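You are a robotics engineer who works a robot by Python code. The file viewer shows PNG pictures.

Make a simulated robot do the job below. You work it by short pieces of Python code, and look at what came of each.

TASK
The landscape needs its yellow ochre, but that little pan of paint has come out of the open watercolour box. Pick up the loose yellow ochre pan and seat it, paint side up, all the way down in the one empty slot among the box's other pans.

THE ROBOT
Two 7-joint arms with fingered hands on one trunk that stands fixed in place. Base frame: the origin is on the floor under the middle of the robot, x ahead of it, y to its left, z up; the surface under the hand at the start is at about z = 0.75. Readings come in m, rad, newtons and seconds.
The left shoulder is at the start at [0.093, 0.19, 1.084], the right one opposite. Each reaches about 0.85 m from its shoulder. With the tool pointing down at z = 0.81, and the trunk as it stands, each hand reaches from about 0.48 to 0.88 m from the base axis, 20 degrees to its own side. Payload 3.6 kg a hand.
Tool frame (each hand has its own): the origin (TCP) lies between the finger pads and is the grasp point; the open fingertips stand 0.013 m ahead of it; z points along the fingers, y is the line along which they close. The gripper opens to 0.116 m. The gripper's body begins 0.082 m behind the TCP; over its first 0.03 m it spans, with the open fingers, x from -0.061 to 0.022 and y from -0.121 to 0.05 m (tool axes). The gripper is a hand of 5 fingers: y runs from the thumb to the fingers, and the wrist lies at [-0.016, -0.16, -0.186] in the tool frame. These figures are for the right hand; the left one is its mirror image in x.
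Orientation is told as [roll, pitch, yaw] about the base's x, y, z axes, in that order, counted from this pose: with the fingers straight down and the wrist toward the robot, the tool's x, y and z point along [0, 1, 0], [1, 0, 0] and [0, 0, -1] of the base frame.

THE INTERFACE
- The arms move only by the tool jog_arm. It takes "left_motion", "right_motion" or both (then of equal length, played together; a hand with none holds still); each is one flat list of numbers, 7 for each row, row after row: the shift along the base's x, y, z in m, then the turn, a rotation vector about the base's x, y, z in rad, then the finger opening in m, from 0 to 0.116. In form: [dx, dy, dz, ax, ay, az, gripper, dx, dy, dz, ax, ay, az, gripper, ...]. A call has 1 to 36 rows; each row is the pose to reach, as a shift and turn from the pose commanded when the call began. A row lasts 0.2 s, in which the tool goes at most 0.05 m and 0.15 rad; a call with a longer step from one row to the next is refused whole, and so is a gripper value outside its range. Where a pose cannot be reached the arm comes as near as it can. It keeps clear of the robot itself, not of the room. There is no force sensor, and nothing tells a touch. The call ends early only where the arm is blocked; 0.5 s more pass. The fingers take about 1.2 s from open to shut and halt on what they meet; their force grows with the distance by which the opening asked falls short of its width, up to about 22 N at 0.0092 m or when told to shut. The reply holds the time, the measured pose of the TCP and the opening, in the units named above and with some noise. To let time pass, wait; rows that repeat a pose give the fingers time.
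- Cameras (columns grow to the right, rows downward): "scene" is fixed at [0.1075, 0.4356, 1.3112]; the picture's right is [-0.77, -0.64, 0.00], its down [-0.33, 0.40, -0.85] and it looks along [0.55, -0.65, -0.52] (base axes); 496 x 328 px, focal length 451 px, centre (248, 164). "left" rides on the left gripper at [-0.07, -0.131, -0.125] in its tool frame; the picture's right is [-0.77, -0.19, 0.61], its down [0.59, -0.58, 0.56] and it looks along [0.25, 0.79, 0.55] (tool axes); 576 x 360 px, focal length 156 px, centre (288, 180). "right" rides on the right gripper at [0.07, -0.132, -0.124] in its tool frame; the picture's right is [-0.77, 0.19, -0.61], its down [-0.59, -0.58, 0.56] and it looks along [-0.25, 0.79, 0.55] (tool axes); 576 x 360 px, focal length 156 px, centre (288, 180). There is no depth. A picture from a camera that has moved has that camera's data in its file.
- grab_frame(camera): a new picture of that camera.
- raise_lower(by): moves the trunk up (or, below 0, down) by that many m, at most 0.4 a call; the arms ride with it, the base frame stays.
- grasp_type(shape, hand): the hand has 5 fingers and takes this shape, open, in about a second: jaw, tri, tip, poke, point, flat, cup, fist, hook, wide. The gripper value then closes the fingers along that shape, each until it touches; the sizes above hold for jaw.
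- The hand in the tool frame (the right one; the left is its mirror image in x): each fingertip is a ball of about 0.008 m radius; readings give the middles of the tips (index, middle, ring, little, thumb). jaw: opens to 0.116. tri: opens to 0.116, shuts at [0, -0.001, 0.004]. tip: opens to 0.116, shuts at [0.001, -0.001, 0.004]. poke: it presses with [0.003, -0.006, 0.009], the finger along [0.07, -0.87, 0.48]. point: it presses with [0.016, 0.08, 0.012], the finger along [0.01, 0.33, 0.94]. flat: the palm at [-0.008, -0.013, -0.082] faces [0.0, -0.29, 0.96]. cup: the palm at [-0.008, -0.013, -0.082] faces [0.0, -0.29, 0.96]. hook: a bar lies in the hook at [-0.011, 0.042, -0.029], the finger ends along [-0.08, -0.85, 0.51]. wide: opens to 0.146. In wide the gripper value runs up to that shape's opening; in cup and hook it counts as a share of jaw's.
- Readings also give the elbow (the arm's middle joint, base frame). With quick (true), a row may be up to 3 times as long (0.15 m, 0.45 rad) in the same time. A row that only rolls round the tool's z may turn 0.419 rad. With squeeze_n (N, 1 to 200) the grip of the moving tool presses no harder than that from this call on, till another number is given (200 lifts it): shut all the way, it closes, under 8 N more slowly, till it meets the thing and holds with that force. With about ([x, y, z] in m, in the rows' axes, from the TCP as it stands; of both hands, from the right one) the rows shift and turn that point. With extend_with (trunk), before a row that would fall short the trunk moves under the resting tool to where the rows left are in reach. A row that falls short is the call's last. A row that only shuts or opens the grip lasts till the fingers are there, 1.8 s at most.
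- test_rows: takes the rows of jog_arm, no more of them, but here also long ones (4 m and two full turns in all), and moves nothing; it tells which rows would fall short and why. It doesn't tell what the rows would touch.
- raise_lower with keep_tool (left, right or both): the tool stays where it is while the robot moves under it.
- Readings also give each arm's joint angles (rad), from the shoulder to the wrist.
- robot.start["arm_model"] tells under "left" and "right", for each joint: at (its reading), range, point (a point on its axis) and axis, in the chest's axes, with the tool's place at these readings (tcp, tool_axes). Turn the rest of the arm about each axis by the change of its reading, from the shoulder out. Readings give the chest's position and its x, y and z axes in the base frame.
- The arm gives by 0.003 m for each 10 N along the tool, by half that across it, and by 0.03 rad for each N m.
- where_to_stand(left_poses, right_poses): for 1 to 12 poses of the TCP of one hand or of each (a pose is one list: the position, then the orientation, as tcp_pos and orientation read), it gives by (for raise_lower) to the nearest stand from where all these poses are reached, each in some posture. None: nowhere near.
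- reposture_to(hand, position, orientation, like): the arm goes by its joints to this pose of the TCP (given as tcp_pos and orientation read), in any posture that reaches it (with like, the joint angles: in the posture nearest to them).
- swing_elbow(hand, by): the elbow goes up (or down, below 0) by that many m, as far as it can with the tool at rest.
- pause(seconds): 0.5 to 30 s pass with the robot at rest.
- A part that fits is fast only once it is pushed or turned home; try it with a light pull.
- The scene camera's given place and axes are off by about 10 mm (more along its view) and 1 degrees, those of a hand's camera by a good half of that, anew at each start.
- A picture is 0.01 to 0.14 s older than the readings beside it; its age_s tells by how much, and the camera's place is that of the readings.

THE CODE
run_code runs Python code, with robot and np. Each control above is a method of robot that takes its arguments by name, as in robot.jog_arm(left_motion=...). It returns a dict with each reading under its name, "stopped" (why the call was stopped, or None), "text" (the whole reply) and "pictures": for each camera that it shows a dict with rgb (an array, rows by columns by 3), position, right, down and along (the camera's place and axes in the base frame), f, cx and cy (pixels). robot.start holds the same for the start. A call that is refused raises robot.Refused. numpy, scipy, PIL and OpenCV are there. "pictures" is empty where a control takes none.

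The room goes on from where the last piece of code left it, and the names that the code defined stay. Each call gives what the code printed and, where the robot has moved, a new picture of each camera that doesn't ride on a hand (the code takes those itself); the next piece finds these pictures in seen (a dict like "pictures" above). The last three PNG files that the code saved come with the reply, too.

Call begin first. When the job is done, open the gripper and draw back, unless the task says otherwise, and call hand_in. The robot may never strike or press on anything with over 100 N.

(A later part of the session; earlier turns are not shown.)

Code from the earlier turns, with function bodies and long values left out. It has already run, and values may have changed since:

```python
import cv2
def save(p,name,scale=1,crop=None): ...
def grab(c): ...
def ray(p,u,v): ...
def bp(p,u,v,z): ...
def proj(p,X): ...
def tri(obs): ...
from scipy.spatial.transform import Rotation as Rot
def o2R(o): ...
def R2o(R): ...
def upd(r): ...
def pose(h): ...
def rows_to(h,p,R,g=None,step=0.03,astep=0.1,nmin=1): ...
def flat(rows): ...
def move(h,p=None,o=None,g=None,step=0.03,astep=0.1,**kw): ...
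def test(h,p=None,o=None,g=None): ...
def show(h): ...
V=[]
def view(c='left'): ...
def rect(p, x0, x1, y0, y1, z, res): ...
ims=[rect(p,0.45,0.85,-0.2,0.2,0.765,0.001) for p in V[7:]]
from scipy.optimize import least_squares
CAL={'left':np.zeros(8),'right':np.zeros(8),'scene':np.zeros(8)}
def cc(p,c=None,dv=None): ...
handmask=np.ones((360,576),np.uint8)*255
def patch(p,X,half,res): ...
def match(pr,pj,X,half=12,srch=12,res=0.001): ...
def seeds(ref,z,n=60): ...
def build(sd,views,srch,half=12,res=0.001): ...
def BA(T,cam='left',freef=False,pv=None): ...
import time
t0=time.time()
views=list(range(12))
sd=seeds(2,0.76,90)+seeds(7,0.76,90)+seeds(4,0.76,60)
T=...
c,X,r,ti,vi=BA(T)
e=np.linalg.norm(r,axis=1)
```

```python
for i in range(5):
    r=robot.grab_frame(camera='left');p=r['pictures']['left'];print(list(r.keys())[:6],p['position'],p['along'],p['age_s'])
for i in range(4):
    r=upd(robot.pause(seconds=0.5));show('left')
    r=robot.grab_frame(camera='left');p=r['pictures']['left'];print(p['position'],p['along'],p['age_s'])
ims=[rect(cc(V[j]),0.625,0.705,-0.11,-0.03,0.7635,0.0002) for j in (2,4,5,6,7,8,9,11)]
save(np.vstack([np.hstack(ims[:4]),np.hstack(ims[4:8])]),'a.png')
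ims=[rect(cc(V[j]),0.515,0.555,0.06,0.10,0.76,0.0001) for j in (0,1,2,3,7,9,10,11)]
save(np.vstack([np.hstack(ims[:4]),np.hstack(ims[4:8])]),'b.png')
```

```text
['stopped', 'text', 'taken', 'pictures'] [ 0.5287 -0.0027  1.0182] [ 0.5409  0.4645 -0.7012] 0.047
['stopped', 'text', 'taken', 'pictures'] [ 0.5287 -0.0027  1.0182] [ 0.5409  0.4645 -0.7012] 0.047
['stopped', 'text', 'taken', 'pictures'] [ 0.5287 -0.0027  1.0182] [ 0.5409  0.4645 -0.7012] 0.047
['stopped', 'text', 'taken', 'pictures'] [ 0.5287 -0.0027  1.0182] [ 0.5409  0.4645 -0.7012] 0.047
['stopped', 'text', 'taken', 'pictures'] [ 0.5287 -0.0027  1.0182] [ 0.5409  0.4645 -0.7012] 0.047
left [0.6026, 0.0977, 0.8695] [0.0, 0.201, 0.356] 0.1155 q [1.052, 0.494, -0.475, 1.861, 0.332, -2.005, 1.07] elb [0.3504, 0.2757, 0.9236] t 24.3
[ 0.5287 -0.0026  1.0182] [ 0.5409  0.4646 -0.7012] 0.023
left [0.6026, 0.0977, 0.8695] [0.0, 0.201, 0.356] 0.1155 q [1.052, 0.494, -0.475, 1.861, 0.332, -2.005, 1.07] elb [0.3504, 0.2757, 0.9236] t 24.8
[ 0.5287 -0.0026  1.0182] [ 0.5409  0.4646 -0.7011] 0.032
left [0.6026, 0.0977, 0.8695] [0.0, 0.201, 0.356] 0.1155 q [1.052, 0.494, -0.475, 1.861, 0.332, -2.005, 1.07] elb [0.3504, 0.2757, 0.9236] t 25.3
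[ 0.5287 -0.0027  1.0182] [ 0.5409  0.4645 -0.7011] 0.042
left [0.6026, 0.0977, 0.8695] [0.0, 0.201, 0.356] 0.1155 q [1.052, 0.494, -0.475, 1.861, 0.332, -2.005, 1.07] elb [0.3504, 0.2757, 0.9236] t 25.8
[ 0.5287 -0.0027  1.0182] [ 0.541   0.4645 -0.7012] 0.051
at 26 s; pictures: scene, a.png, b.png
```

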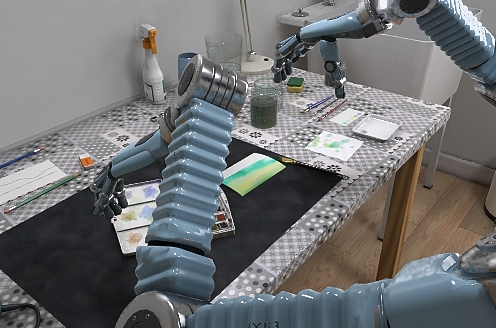

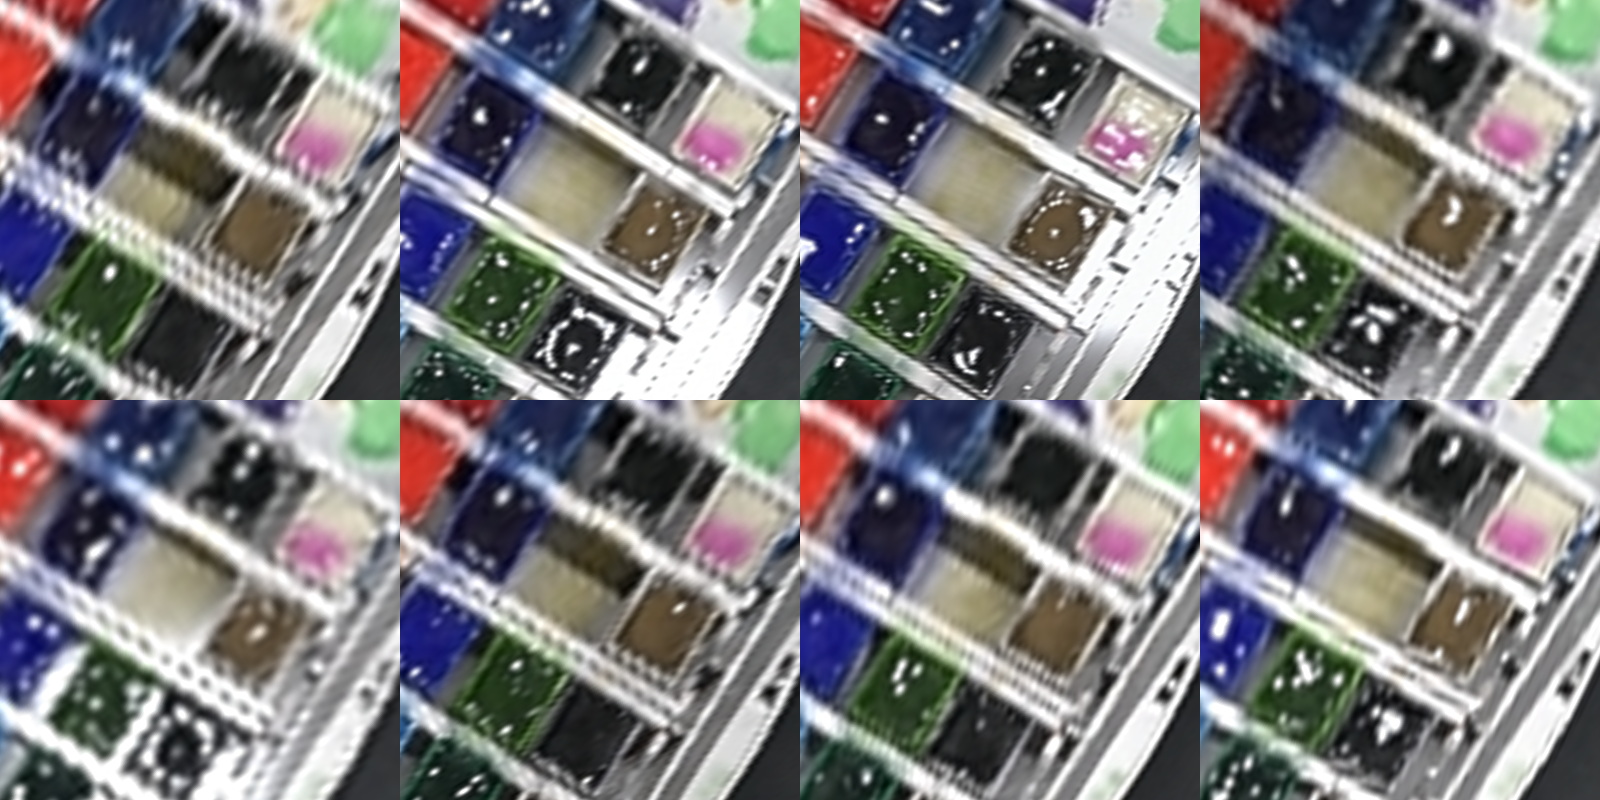

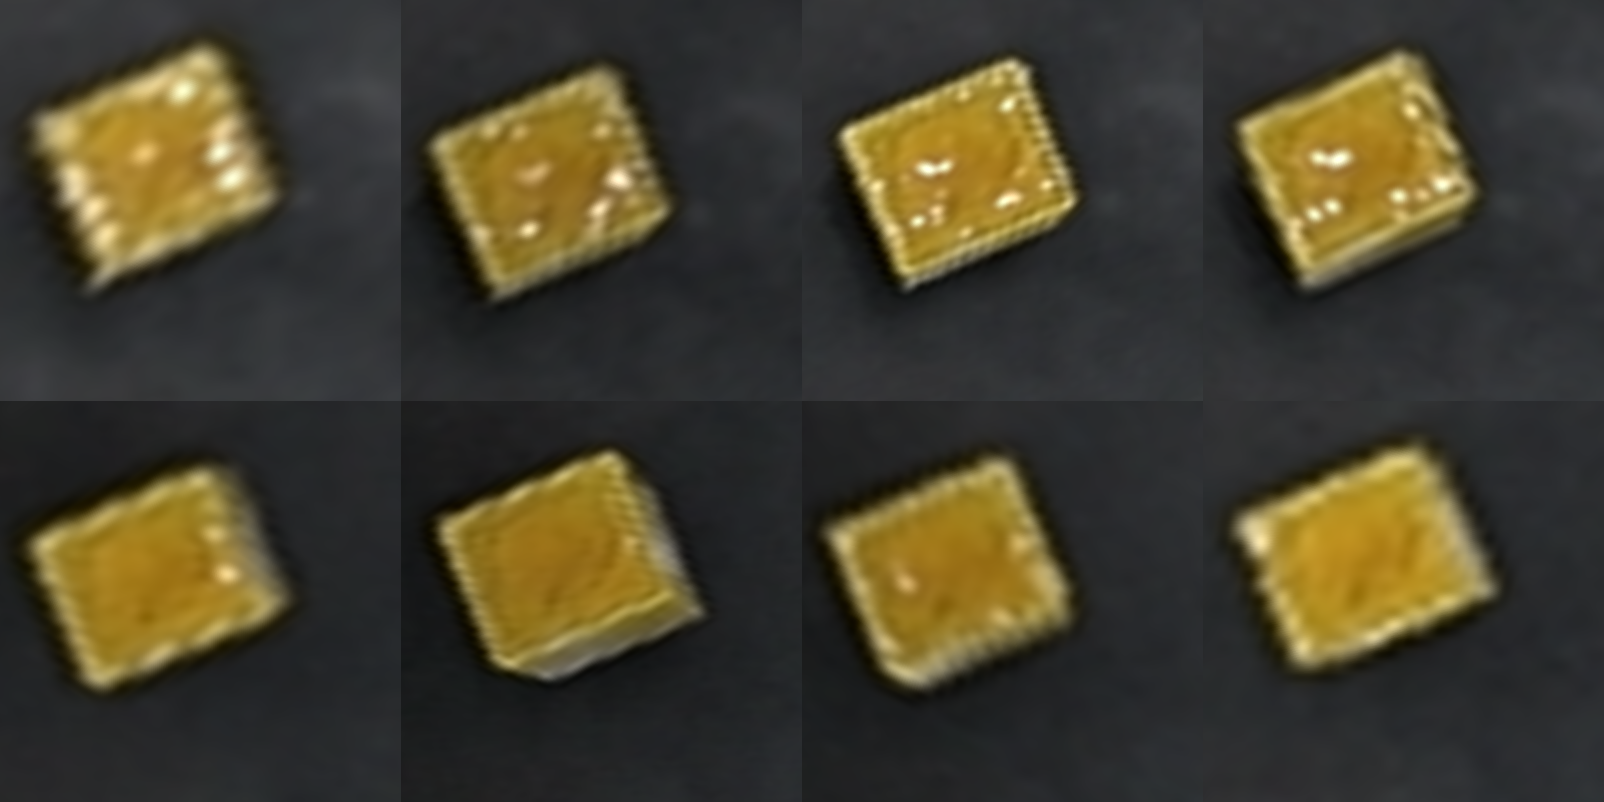

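```python
def settle(s=0.5): return upd(robot.pause(seconds=s))
move('left',[0.58,0.06,0.88],[0,0,-0.3]);
for sh in ('tri','tip'):
    r=upd(robot.grasp_type(shape=sh,hand='left'));print(sh,r['left_gripper_width'],r['left_fingertips'])
    for g in (0.04,0.019):
        r=move('left',g=g);r=settle();print(g,r['left_gripper_width'],r['left_fingertips'])
    p=view();save(p,sh+'.png',6,(220,120,380,280))
pr=view('right');save(pr,'r.png',2)
show('left')
```

```text
tri 0.1067 [[-0.0096, 0.0664, 0.0049], [0.01, 0.0654, 0.0054], [0.0264, -0.0252, -0.0449], [0.0373, -0.0287, -0.0513], [-0.0006, -0.0669, 0.0045]]
0.04 0.0414 [[-0.0087, 0.0291, 0.0052], [0.0098, 0.0284, 0.0036], [0.0261, -0.0271, -0.0506], [0.0364, -0.0288, -0.0595], [-0.0003, -0.0278, 0.004]]
0.019 0.0166 [[-0.0093, 0.0166, 0.0041], [0.0091, 0.0164, 0.0045], [0.0264, -0.0277, -0.0505], [0.0364, -0.0293, -0.0607], [0.0005, -0.0181, 0.0046]]
tip 0.1055 [[-0.0007, 0.0656, 0.0047], [0.0091, -0.0183, -0.036], [0.0264, -0.0277, -0.0505], [0.0364, -0.0293, -0.0607], [0.0003, -0.0646, 0.004]]
0.04 0.0406 [[0.0003, 0.0277, 0.0034], [0.009, -0.0192, -0.0409], [0.0256, -0.0266, -0.0501], [0.0369, -0.0287, -0.06], [-0.0012, -0.0291, 0.0048]]
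0.019 0.016 [[0.0001, 0.0172, 0.0045], [0.0091, -0.0219, -0.0418], [0.0252, -0.0264, -0.0512], [0.0366, -0.0287, -0.06], [-0.0012, -0.0185, 0.0035]]
left [0.5779, 0.0602, 0.8788] [-0.001, 0.0, -0.3] 0.016 q [0.883, 0.661, -0.447, 2.122, 0.546, -1.564, 0.67] elb [0.3077, 0.3367, 0.9091] t 38.5
at 39 s; pictures: scene, tri.png, tip.png, r.png
```

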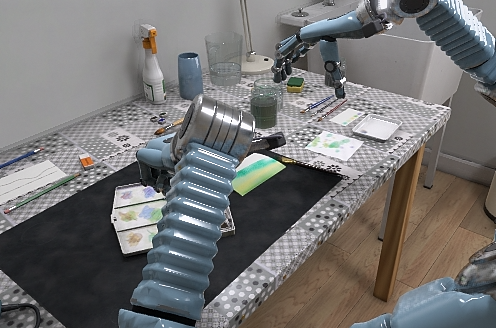

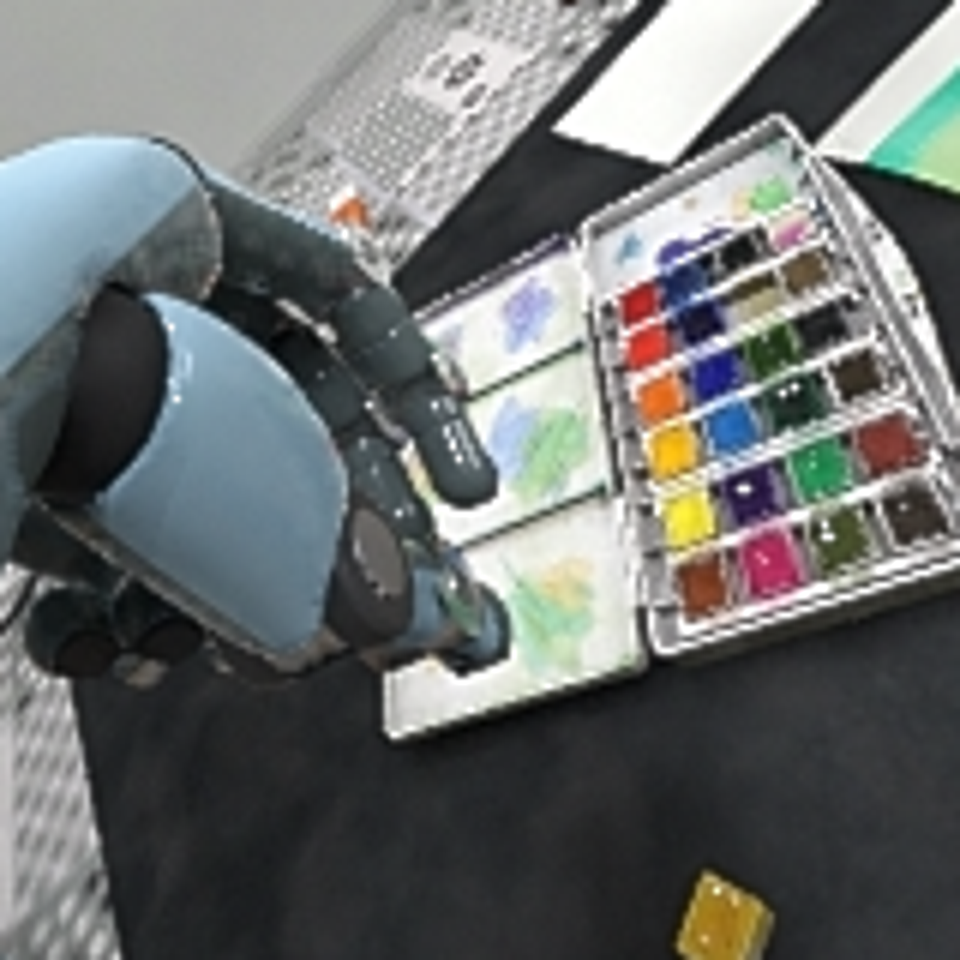

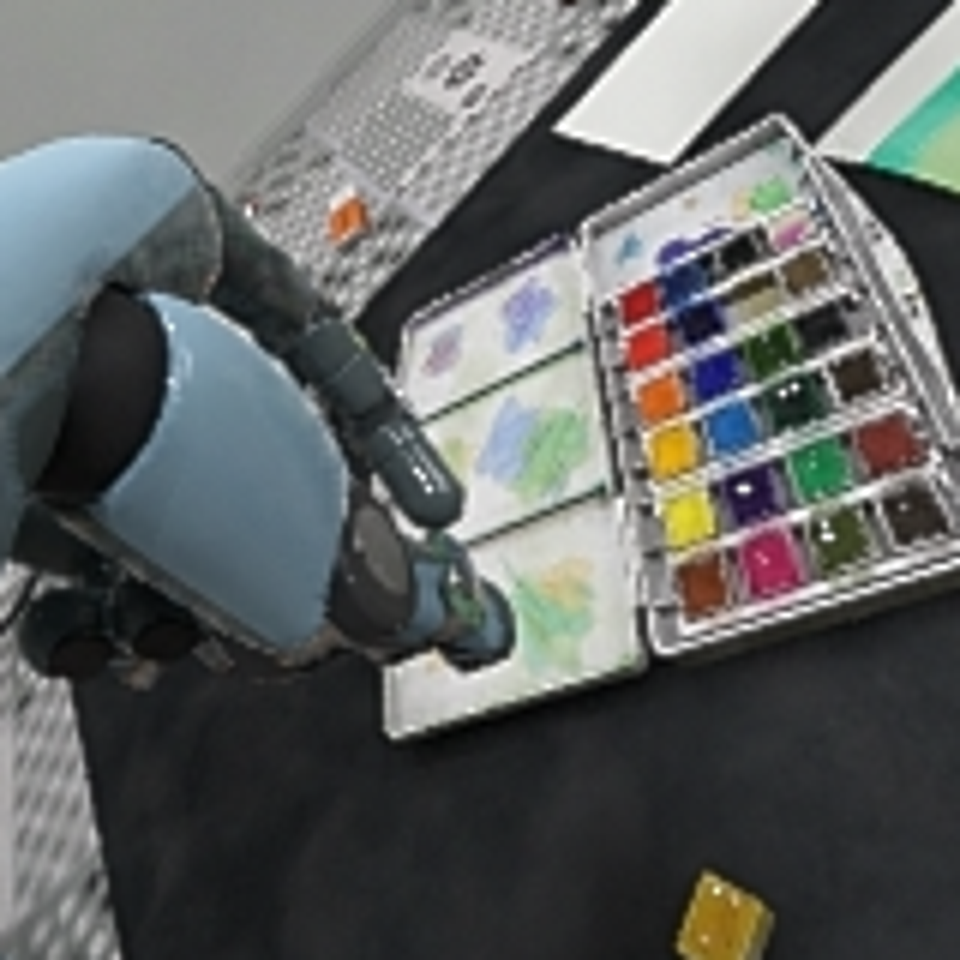

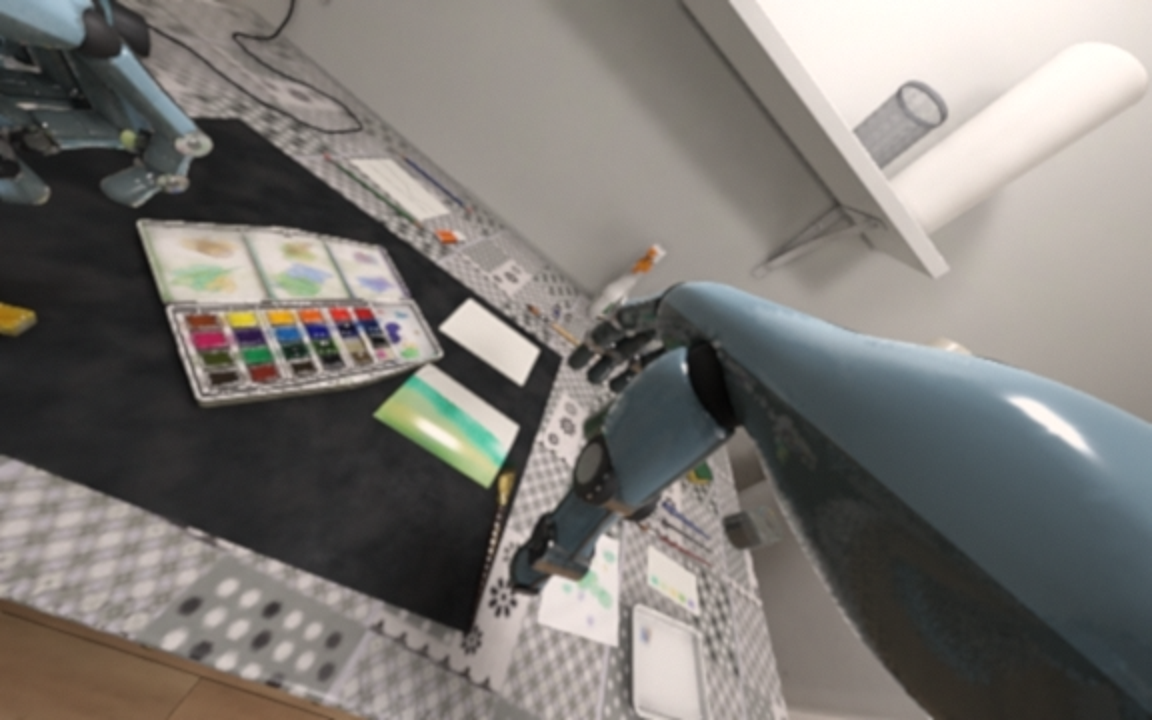

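```python
camT=np.array([-0.07,-0.131,-0.125])
slot=np.array([0.666,-0.064,0.763])
def viewpose(target,o,dirv,h):
    R=o2R(o);d=np.array(dirv)/np.linalg.norm(dirv)
    # tcp height h; camera placed so that the ray dirv hits the target
    cz=h+(R@camT)[2]
    cam=target-d*(target[2]-cz)/d[2]
    return cam-R@camT
cands=[([0,0,-0.3],[0.1,0.0,-1],0.805),([0.35,0.0,-0.56],[0.1,-0.06,-1],0.805),([0.35,0.0,-0.56],[0.5,-0.3,-1],0.805)]
n0=len(V)
for o_,d_,h_ in cands:
    p_=viewpose(slot,o_,d_,h_);t=test('left',p_,o_);print(p_,t[:300])
    if not t.startswith('every'): continue
    if pose('left')[0][2]>0.85: move('left',[p_[0],p_[1],0.85],o_)
    move('left',p_,o_);settle(0.6);p=view();show('left');print(proj(cc(p),slot))
    u,v=proj(cc(p),slot).astype(int);save(p,f'l{len(V)-n0}.png',7,(max(u-70,0),max(v-60,0),u+70,v+60))
print(n0,len(V))
```

```text
[ 0.7951 -0.0358  0.805 ] every row is in reach
left fingertips at the last pose, as now bent (base frame): [[0.811, -0.041, 0.801], [0.777, -0.022, 0.848], [0.778, -0.004, 0.857], [0.778, 0.007, 0.866], [0.777, -0.032, 0.802]]
left [0.7923, -0.0345, 0.807] [0.002, -0.003, -0.302] 0.0157 q [1.342, 0.227, -0.559, 0.771, 0.511, -0.887, 0.332] elb [0.3885, 0.1643, 0.9789] t 42.7
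[429.4094 300.6124]
[ 0.8211 -0.0334  0.805 ] every row is in reach
left fingertips at the last pose, as now bent (base frame): [[0.837, -0.04, 0.8], [0.8, -0.026, 0.847], [0.803, -0.013, 0.861], [0.804, -0.005, 0.873], [0.806, -0.022, 0.8]]
left [0.8217, -0.0323, 0.8049] [0.35, -0.003, -0.561] 0.0157 q [1.478, 0.147, -0.649, 0.457, 0.574, -0.684, -0.101] elb [0.3967, 0.1273, 1.0119] t 44.7
[533.1019 253.5726]
[ 0.767  -0.0009  0.805 ] every row is in reach
left fingertips at the last pose, as now bent (base frame): [[0.782, -0.008, 0.8], [0.746, 0.005, 0.847], [0.748, 0.019, 0.861], [0.75, 0.027, 0.873], [0.751, 0.009, 0.8]]
left [0.7643, -0.0017, 0.8037] [0.349, -0.004, -0.56] 0.0157 q [1.216, 0.386, -0.705, 1.143, 0.457, -0.965, 0.141] elb [0.3758, 0.2201, 0.9537] t 46.4
[412.4369 180.3932]
15 18
at 46 s; pictures: scene, l1.png, l2.png, l3.png
```

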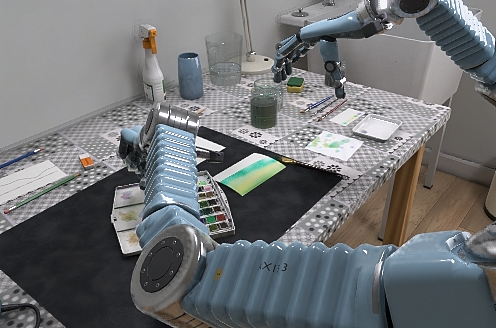

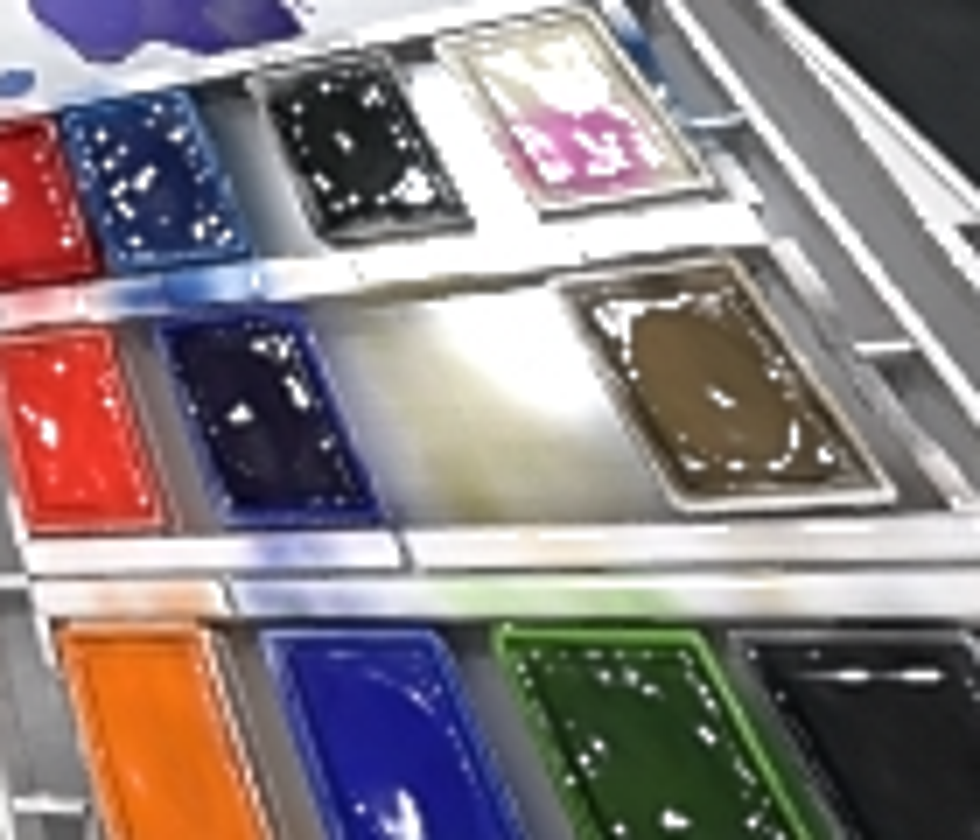

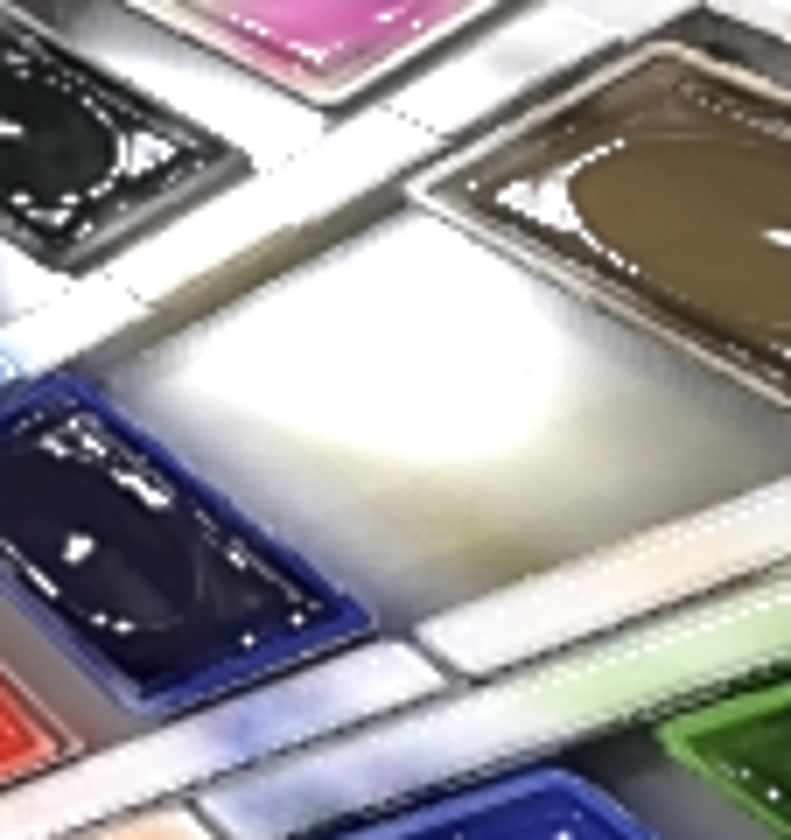

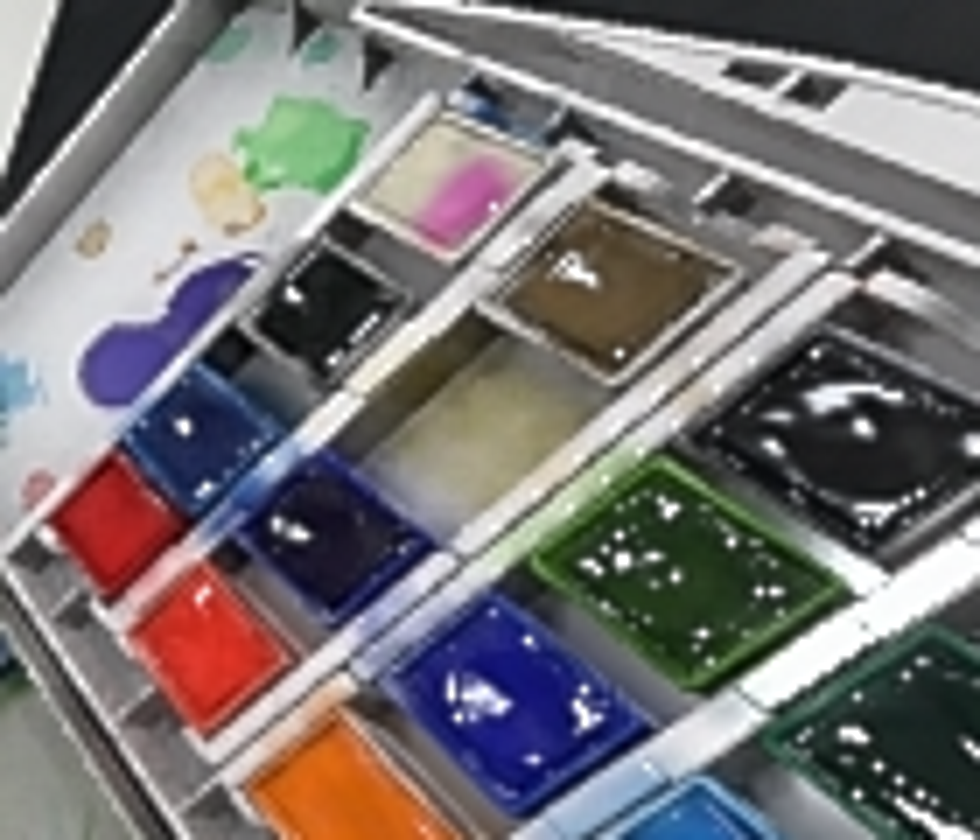

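```python
DV={}
def cv_(j): return cc(V[j],dv=DV.get(j))
def build(sd,views,srch,half=12,res=0.001,nmin=4):
    C={j:cv_(j) for j in views};T=[]
    for ref,X in sd:
        ob=[(ref,proj(C[ref],X))]
        for j in views:
            if j==ref: continue
            m=match(C[ref],C[j],X,half,srch,res)
            if m: ob.append((j,m[0]))
        if len(ob)>=nmin: T.append((ref,X,ob))
    return T
def BA2(T,cam='left'):
    views=sorted({j for t in T for j,_ in t[2]});n=len(T);nv=len(views)
    ti=np.array([k for k,t in enumerate(T) for _ in t[2]]);vi=np.array([j for t in T for j,_ in t[2]]);uv=np.array([u for t in T for _,u in t[2]])
    W=np.ones(len(ti))
    def solveX(x):
        c=np.r_[x[:6],0,0]
        C={j:cc(V[j],c,x[6+6*k:12+6*k]) for k,j in enumerate(views)}
        A=np.zeros((n,3,3));b=np.zeros((n,3))
        for j in views:
            m=vi==j;p=C[j]
            d=p['along']+np.outer((uv[m,0]-p['cx'])/p['f'],p['right'])+np.outer((uv[m,1]-p['cy'])/p['f'],p['down'])
            d/=np.linalg.norm(d,axis=1)[:,None]
            M=(np.eye(3)-d[:,:,None]*d[:,None,:])*W[m][:,None,None]
            np.add.at(A,ti[m],M);np.add.at(b,ti[m],M@p['position'])
        X=np.linalg.solve(A,b[...,None])[...,0]
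        r=np.zeros_like(uv);dep=np.zeros(len(uv))
        for j in views:
            m=vi==j;r[m]=proj(C[j],X[ti[m]])-uv[m];dep[m]=(X[ti[m]]-C[j]['position'])@C[j]['along']
        return X,r,dep
    sg=np.tile([0.0004]*3+[0.002]*3,nv)
    x=np.r_[CAL[cam][:6],np.concatenate([DV.get(j,np.zeros(6)) for j in views])]
    for it in range(2):
        X,r,dep=solveX(x);e=np.linalg.norm(r,axis=1);w=1/(1+(e/(1.5 if it==0 else 0.5))**2);W[:]=w/dep**2
        sw=np.sqrt(w)[:,None]
        f=lambda x:np.r_[(solveX(x)[1]*sw).ravel()/0.35,x[6:]/sg]
        x=least_squares(f,x,x_scale=0.002,max_nfev=6).x
    X,r,_=solveX(x)
    CAL[cam]=np.r_[x[:6],0,0]
    for k,j in enumerate(views): DV[j]=x[6+6*k:12+6*k]
    return X,r,ti,vi
views=[j for j in range(len(V)) if V[j]['cam']=='left' and j!=12]
sd=[(T[k][0],X[k]) for k in range(len(T))]
def seeds2(ref,z,n):
    p=cv_(ref);im=rect(p,0.55,0.78,-0.16,0.05,z,0.0005)
    g=cv2.GaussianBlur(cv2.cvtColor(im,cv2.COLOR_RGB2GRAY),(0,0),2.5)
    c=cv2.goodFeaturesToTrack(g,n,0.02,16,blockSize=11)[:,0]
    return [(ref,np.array([0.78-v*0.0005,0.05-u*0.0005,z])) for u,v in c]
t0=time.time()
T=build(sd,views,4)+build(seeds2(17,0.763,90),views,8,14,0.0005)
X,r,ti,vi=BA2(T);e=np.linalg.norm(r,axis=1);print(CAL['left'],np.median(e),len(T),time.time()-t0)
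for j in views: print(j,(vi==j).sum(),round(float(np.median(e[vi==j])),2) if (vi==j).any() else None,DV.get(j))
print(np.histogram(X[:,2],bins=np.arange(0.744,0.77,0.001))[0])
```

```text
[-0.0063 -0.0022 -0.003  -0.0008 -0.0033 -0.0038  0.      0.    ] 0.13136113316155063 209 8.081844329833984
0 183 0.14 [-0.0005  0.0001 -0.0002  0.0005  0.0006  0.0006]
1 198 0.12 [ 0.0009 -0.0008  0.0003  0.0007 -0.0007 -0.0005]
2 179 0.14 [ 0.0001  0.      0.0002  0.0001 -0.0003 -0.0008]
3 139 0.14 [-0.     -0.0002 -0.0002  0.0015  0.0011  0.0002]
4 170 0.12 [ 0.0002 -0.0005  0.0004 -0.0009 -0.0002  0.0001]
5 138 0.14 [ 0.0001  0.0003 -0.      0.      0.0002  0.0003]
6 108 0.15 [-0.0008 -0.0003  0.0003 -0.002   0.0012 -0.0002]
7 172 0.11 [ 0.0005 -0.     -0.0001  0.0001 -0.0019  0.0001]
8 190 0.14 [-0.0001  0.0008 -0.0004  0.0009  0.0001  0.0012]
9 192 0.14 [-0.0004  0.0003  0.0002 -0.0003  0.0006  0.0006]
10 131 0.13 [ 0.0005 -0.0006 -0.0003 -0.0013  0.0002  0.0005]
11 167 0.11 [-0.0007  0.0001  0.0002 -0.0013  0.0008 -0.0014]
13 164 0.14 [ 0.      0.0006 -0.0002  0.0013 -0.0002  0.0006]
15 115 0.13 [ 0.0006  0.0001  0.     -0.0002 -0.0025 -0.0002]
16 76 0.19 [-0.0001 -0.0001 -0.0007  0.0011  0.0005  0.0002]
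17 151 0.14 [-0.0003  0.0003  0.0004 -0.0007  0.0004 -0.    ]
[ 0  0  0  0 19 10  9  8  4  4  2  2  4  5  7  4  7  5 10 91 17  1  0  0  0  0]
at 46 s; pictures: none, as the robot has not moved
```

```python
from PIL import ImageDraw
def rectb(p,c,ang,half=0.025,res=0.0001,grid=True,z=None):
    # image up = direction ang, image left = ang+90
    a=np.array([np.cos(ang),np.sin(ang),0]);b=np.array([-np.sin(ang),np.cos(ang),0])
    n=int(round(half/res));k=(np.arange(2*n)-n+0.5)*res
    c=np.array(c,float)
    if z is not None: c[2]=z
    G=c-k[:,None,None]*a-k[None,:,None]*b
    uv=proj(p,G).astype(np.float32)-0.5
    im=cv2.remap(np.ascontiguousarray(p['rgb']),uv[...,0],uv[...,1],cv2.INTER_CUBIC)
    if grid:
        m=int(half/0.005)
        for i in range(-m,m+1):
            for j in range(-m,m+1):
                cv2.circle(im,(int(round(n+i*0.005/res)),int(round(n+j*0.005/res))),2 if i==0==j else 1,(255,0,0),-1)
    return im
def tile(ims,nc,name):
    ims=list(ims)
    while len(ims)%nc: ims.append(ims[0]*0)
    save(np.vstack([np.hstack(ims[i:i+nc]) for i in range(0,len(ims),nc)]),name)
angB=np.radians(-32)
tile([rectb(cv_(j),slot,angB) for j in (15,16,17,5,6,4)],3,'a.png')
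tile([rectb(cv_(j),slot,angB,0.08,0.0002,False) for j in (15,17)],2,'b.png')
```

```text
at 46 s; pictures: a.png, b.png
```

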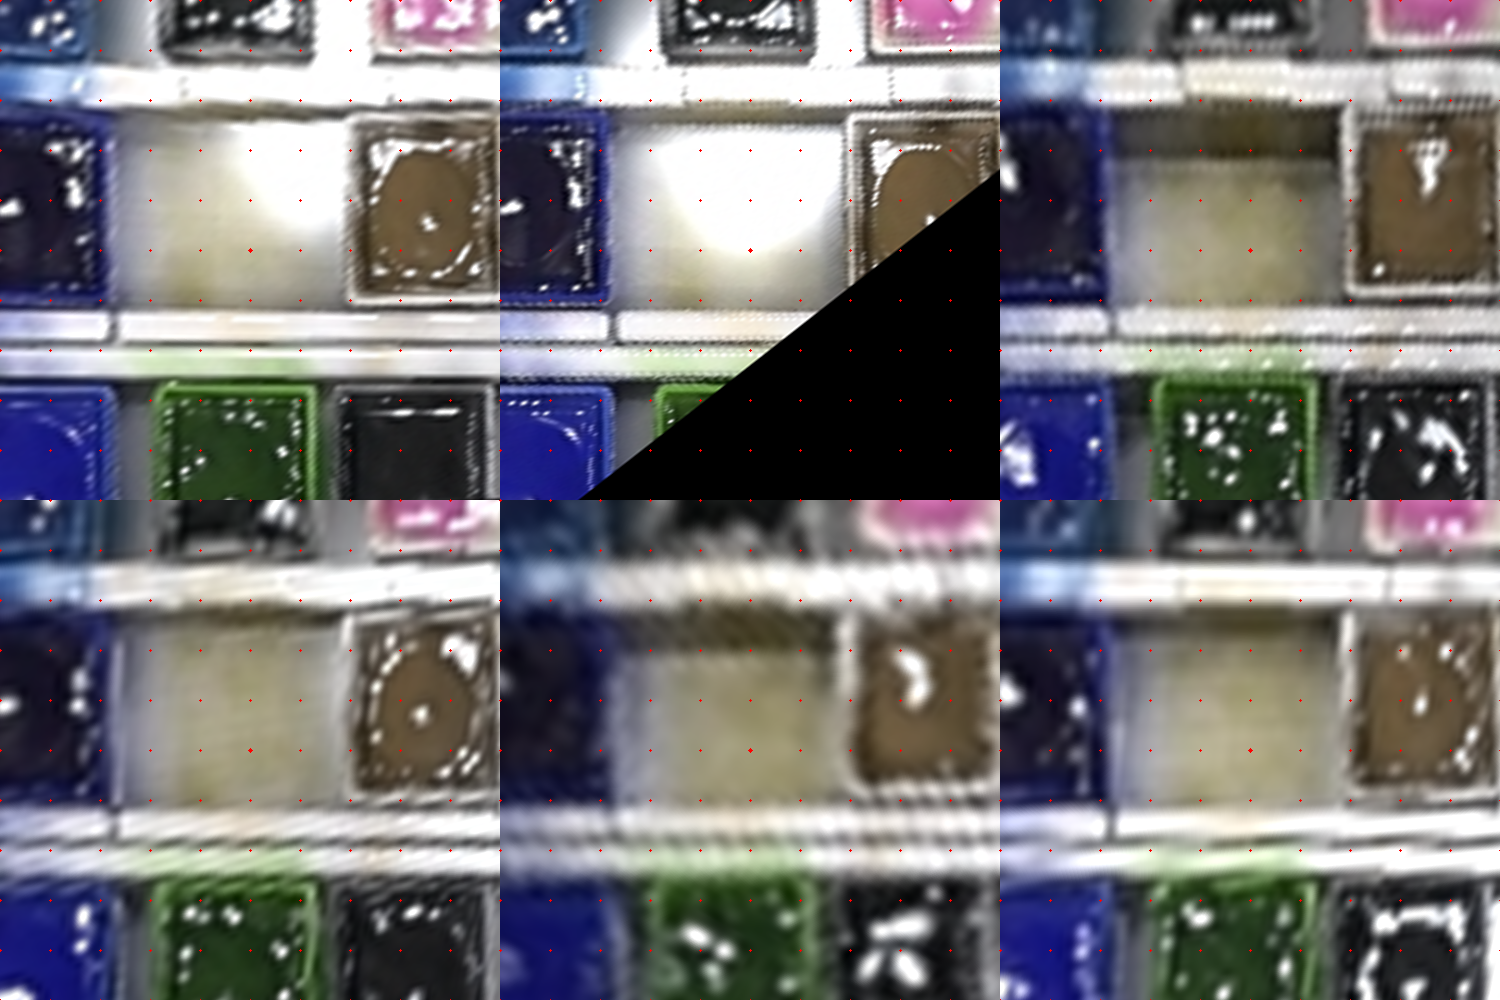

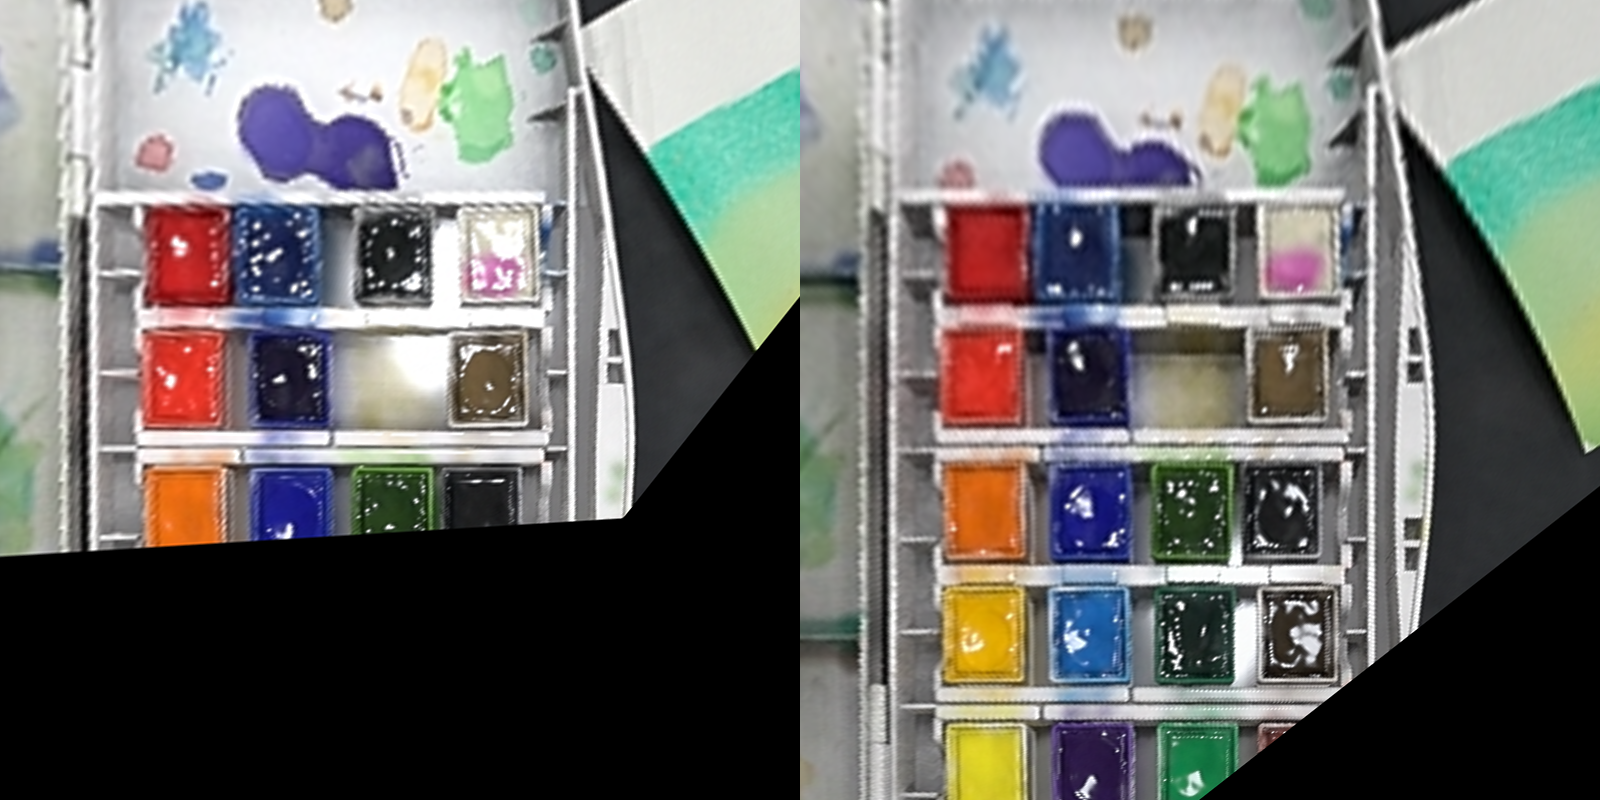

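```python
aB=np.array([np.cos(angB),np.sin(angB),0]);bB=np.array([-np.sin(angB),np.cos(angB),0])
SL=slot+0.0041*aB+0.0019*bB;SL[2]=0.7635;print(SL)
pan=np.array([0.5385,0.0845,0.759])
move('left',[0.74,0.03,0.84],[0.2,0,-0.6])
cands=[([0.2,0.0,-0.8],[0.1,-0.06,-1],0.81),([0.2,0.0,-0.8],[0.5,-0.3,-1],0.80),([0.,0.0,-1.19],[0.2,-0.5,-1],0.80)]
n0=len(V)
for o_,d_,h_ in cands:
    p_=viewpose(pan,o_,d_,h_);t=test('left',p_,o_);print(p_,t[:300])
    if not t.startswith('every'): continue
    move('left',p_,o_);settle(0.6);p=view();show('left');print(proj(cc(p),pan))
print(n0,len(V))
angP=np.radians(-68)
tile([rectb(cv_(j),pan,angP) for j in list(range(n0,len(V)))+[2,3,9]],3,'a.png')
save(V[-1],'l.png',2)
```

```text
[ 0.6705 -0.0646  0.7635]
[0.6808 0.0652 0.81  ] every row is in reach
left fingertips at the last pose, as now bent (base frame): [[0.695, 0.053, 0.805], [0.668, 0.08, 0.853], [0.675, 0.094, 0.865], [0.68, 0.102, 0.876], [0.67, 0.079, 0.806]]
left [0.6817, 0.0648, 0.8097] [0.203, 0.002, -0.793] 0.0157 q [0.977, 0.689, -0.565, 1.55, 0.897, -1.004, -0.145] elb [0.3308, 0.3296, 0.931] t 49.0
[478.6422 283.8777]
[0.622  0.1005 0.8   ] every row is in reach
left fingertips at the last pose, as now bent (base frame): [[0.635, 0.089, 0.796], [0.609, 0.116, 0.843], [0.616, 0.13, 0.856], [0.62, 0.138, 0.867], [0.61, 0.115, 0.797]]
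left [0.6239, 0.1016, 0.8016] [0.198, 0.0, -0.8] 0.0157 q [0.798, 0.827, -0.504, 1.808, 0.911, -1.012, -0.091] elb [0.282, 0.382, 0.9192] t 50.7
[381.1039 215.3627]
[0.619  0.0719 0.8   ] every row is in reach
left fingertips at the last pose, as now bent (base frame): [[0.624, 0.055, 0.794], [0.619, 0.094, 0.841], [0.633, 0.105, 0.85], [0.642, 0.111, 0.859], [0.611, 0.088, 0.795]]
left [0.6177, 0.0718, 0.7987] [-0.005, 0.002, -1.196] 0.0157 q [0.953, 0.756, -0.511, 1.421, 1.518, -1.131, -0.717] elb [0.316, 0.3534, 0.9392] t 52.7
[372.1591 221.0787]
18 21
at 53 s; pictures: scene, a.png, l.png
```

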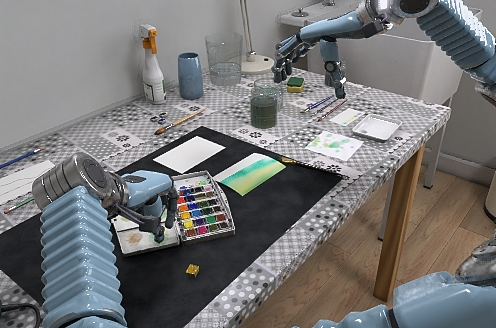

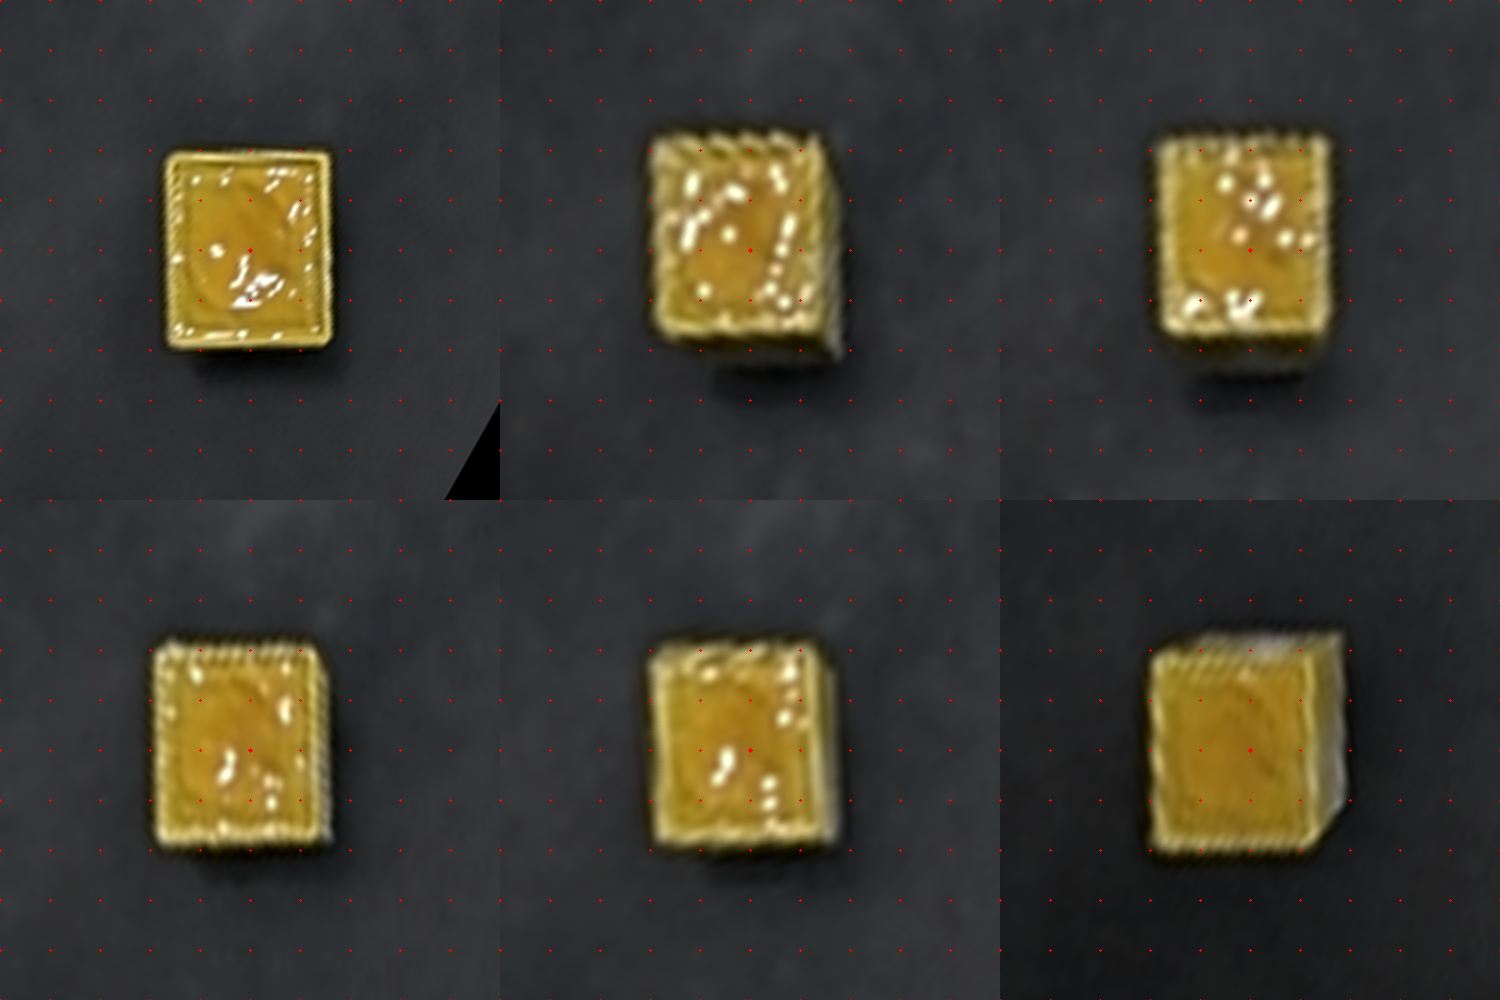

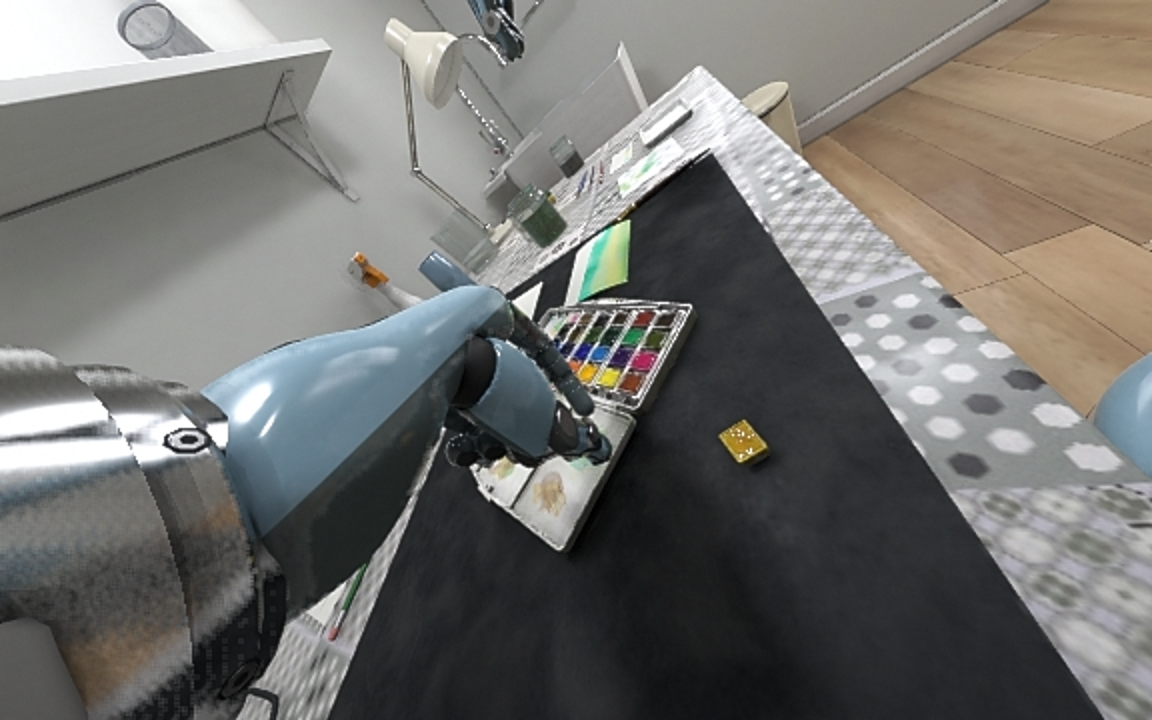

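```python
views=[j for j in range(len(V)) if V[j]['cam']=='left' and j!=12]
e=np.linalg.norm(r,axis=1)
good=[k for k in range(len(T)) if np.median(e[ti==k])<0.35]
sd=[(T[k][0],X[k]) for k in good]
def seeds3(ref,z,n,x0,x1,y0,y1,res=0.001):
    p=cv_(ref);im=rect(p,x0,x1,y0,y1,z,res)
    g=cv2.GaussianBlur(cv2.cvtColor(im,cv2.COLOR_RGB2GRAY),(0,0),2)
    c=cv2.goodFeaturesToTrack(g,n,0.02,12,blockSize=9)[:,0]
    return [(ref,np.array([x1-v*res,y1-u*res,z])) for u,v in c]
T=build(sd,views,5,14,0.0007)+build(seeds3(20,0.748,50,0.36,0.47,-0.2,0.2)+[(18,pan+[0,0,0.001])],views,5)
X,r,ti,vi=BA2(T);e=np.linalg.norm(r,axis=1);print(CAL['left'],np.median(e),len(T))
for j in views: print(j,(vi==j).sum(),round(float(np.median(e[vi==j])),2) if (vi==j).any() else None,DV.get(j))
print('pan',X[-1]);m=X[:,0]<0.47;print('table',np.median(X[m,2]),m.sum())
print(X[(X[:,2]<0.7505)&~m])
tile([rectb(cv_(j),pan,angP,0.02,z=0.7605) for j in [18,19,20,2,3,9,7,11]],4,'a.png')
```

```text
[-0.0064 -0.0021 -0.003  -0.002  -0.0029 -0.0041  0.      0.    ] 0.11474981944313464 214
0 184 0.13 [-0.0004  0.0001 -0.0001  0.0003  0.0005  0.0007]
1 184 0.1 [ 0.0008 -0.0008  0.0005  0.0008 -0.0007 -0.0004]
2 172 0.12 [ 0.0001  0.      0.0002 -0.     -0.0004 -0.0006]
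3 163 0.12 [-0.0001 -0.0002 -0.0002  0.0009  0.0008 -0.0003]
4 159 0.1 [ 0.0002 -0.0005  0.0005 -0.0006 -0.0002  0.0002]
5 133 0.12 [ 0.0001  0.0004 -0.0001  0.0003 -0.0002  0.0003]
6 101 0.13 [-0.0009 -0.0003  0.0004 -0.0023  0.0012 -0.0002]
7 176 0.08 [ 0.0005 -0.     -0.     -0.0003 -0.0018  0.0003]
8 173 0.1 [-0.0002  0.0009 -0.0003  0.0009  0.0001  0.0014]
9 175 0.11 [-0.0004  0.0003  0.0002 -0.0001  0.0009  0.0003]
10 139 0.12 [ 0.0005 -0.0006 -0.0003 -0.0014 -0.0003  0.0011]
11 159 0.11 [-0.0007  0.0001  0.0003 -0.0008  0.0009 -0.0012]
13 178 0.13 [-0.      0.0006 -0.      0.0012 -0.0005  0.0005]
15 106 0.1 [ 0.0005  0.0001 -0.     -0.0001 -0.0027 -0.0001]
16 95 0.14 [-0.0003 -0.0001 -0.0008  0.0008  0.0009  0.0001]
17 144 0.12 [-0.0005  0.0003  0.0004 -0.001   0.0006 -0.0001]
18 134 0.16 [ 0.0006 -0.0002 -0.0002  0.0006  0.0002  0.0006]
19 89 0.12 [ 0.0004 -0.0002 -0.0006  0.0014  0.001  -0.0006]
20 52 0.14 [-0.0003  0.0002  0.0002  0.0002 -0.0004  0.0002]
pan [0.5389 0.0846 0.7598]
table 0.749524542677631 19
[[ 0.7812 -0.1149  0.7505]
 [ 0.9133 -0.3103  0.7496]
 [ 0.9156 -0.2001  0.7486]
 [ 0.9182 -0.1759  0.7482]
 [ 1.002  -0.2538  0.7497]
 [ 1.0367 -0.1465  0.7494]
 [ 0.9292 -0.2684  0.7483]
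 [ 0.9339 -0.2021  0.7481]
 [ 0.9694 -0.1014  0.748 ]
 [ 0.9097 -0.3035  0.7492]
 [ 0.7603 -0.3459  0.7483]
 [ 0.9938 -0.3695  0.7488]
 [ 1.0123 -0.1313  0.7478]
 [ 0.9187 -0.1708  0.7483]
 [ 0.7451 -0.3181  0.7491]
 [ 0.7623 -0.3162  0.7494]
 [ 1.0183 -0.3722  0.748 ]
 [ 0.7843 -0.3558  0.7489]
 [ 0.9696 -0.1002  0.748 ]
 [ 0.9162 -0.1941  0.7485]
 [ 0.9496 -0.3796  0.7485]
 [ 0.9553 -0.3186  0.7481]
 [ 0.9107 -0.3092  0.7494]
 [ 0.9146 -0.0044  0.7485]
 [ 0.9985 -0.3763  0.748 ]
 [ 0.9187 -0.1736  0.7483]
 [ 0.9132 -0.0199  0.7487]
 [ 0.9166 -0.1995  0.7484]
 [ 0.9418 -0.0251  0.748 ]
 [ 0.9323 -0.1835  0.7482]
 [ 0.934  -0.1664  0.7484]
 [ 1.0058 -0.25    0.7496]
 [ 1.0126 -0.134   0.7479]]
at 53 s; pictures: a.png
```

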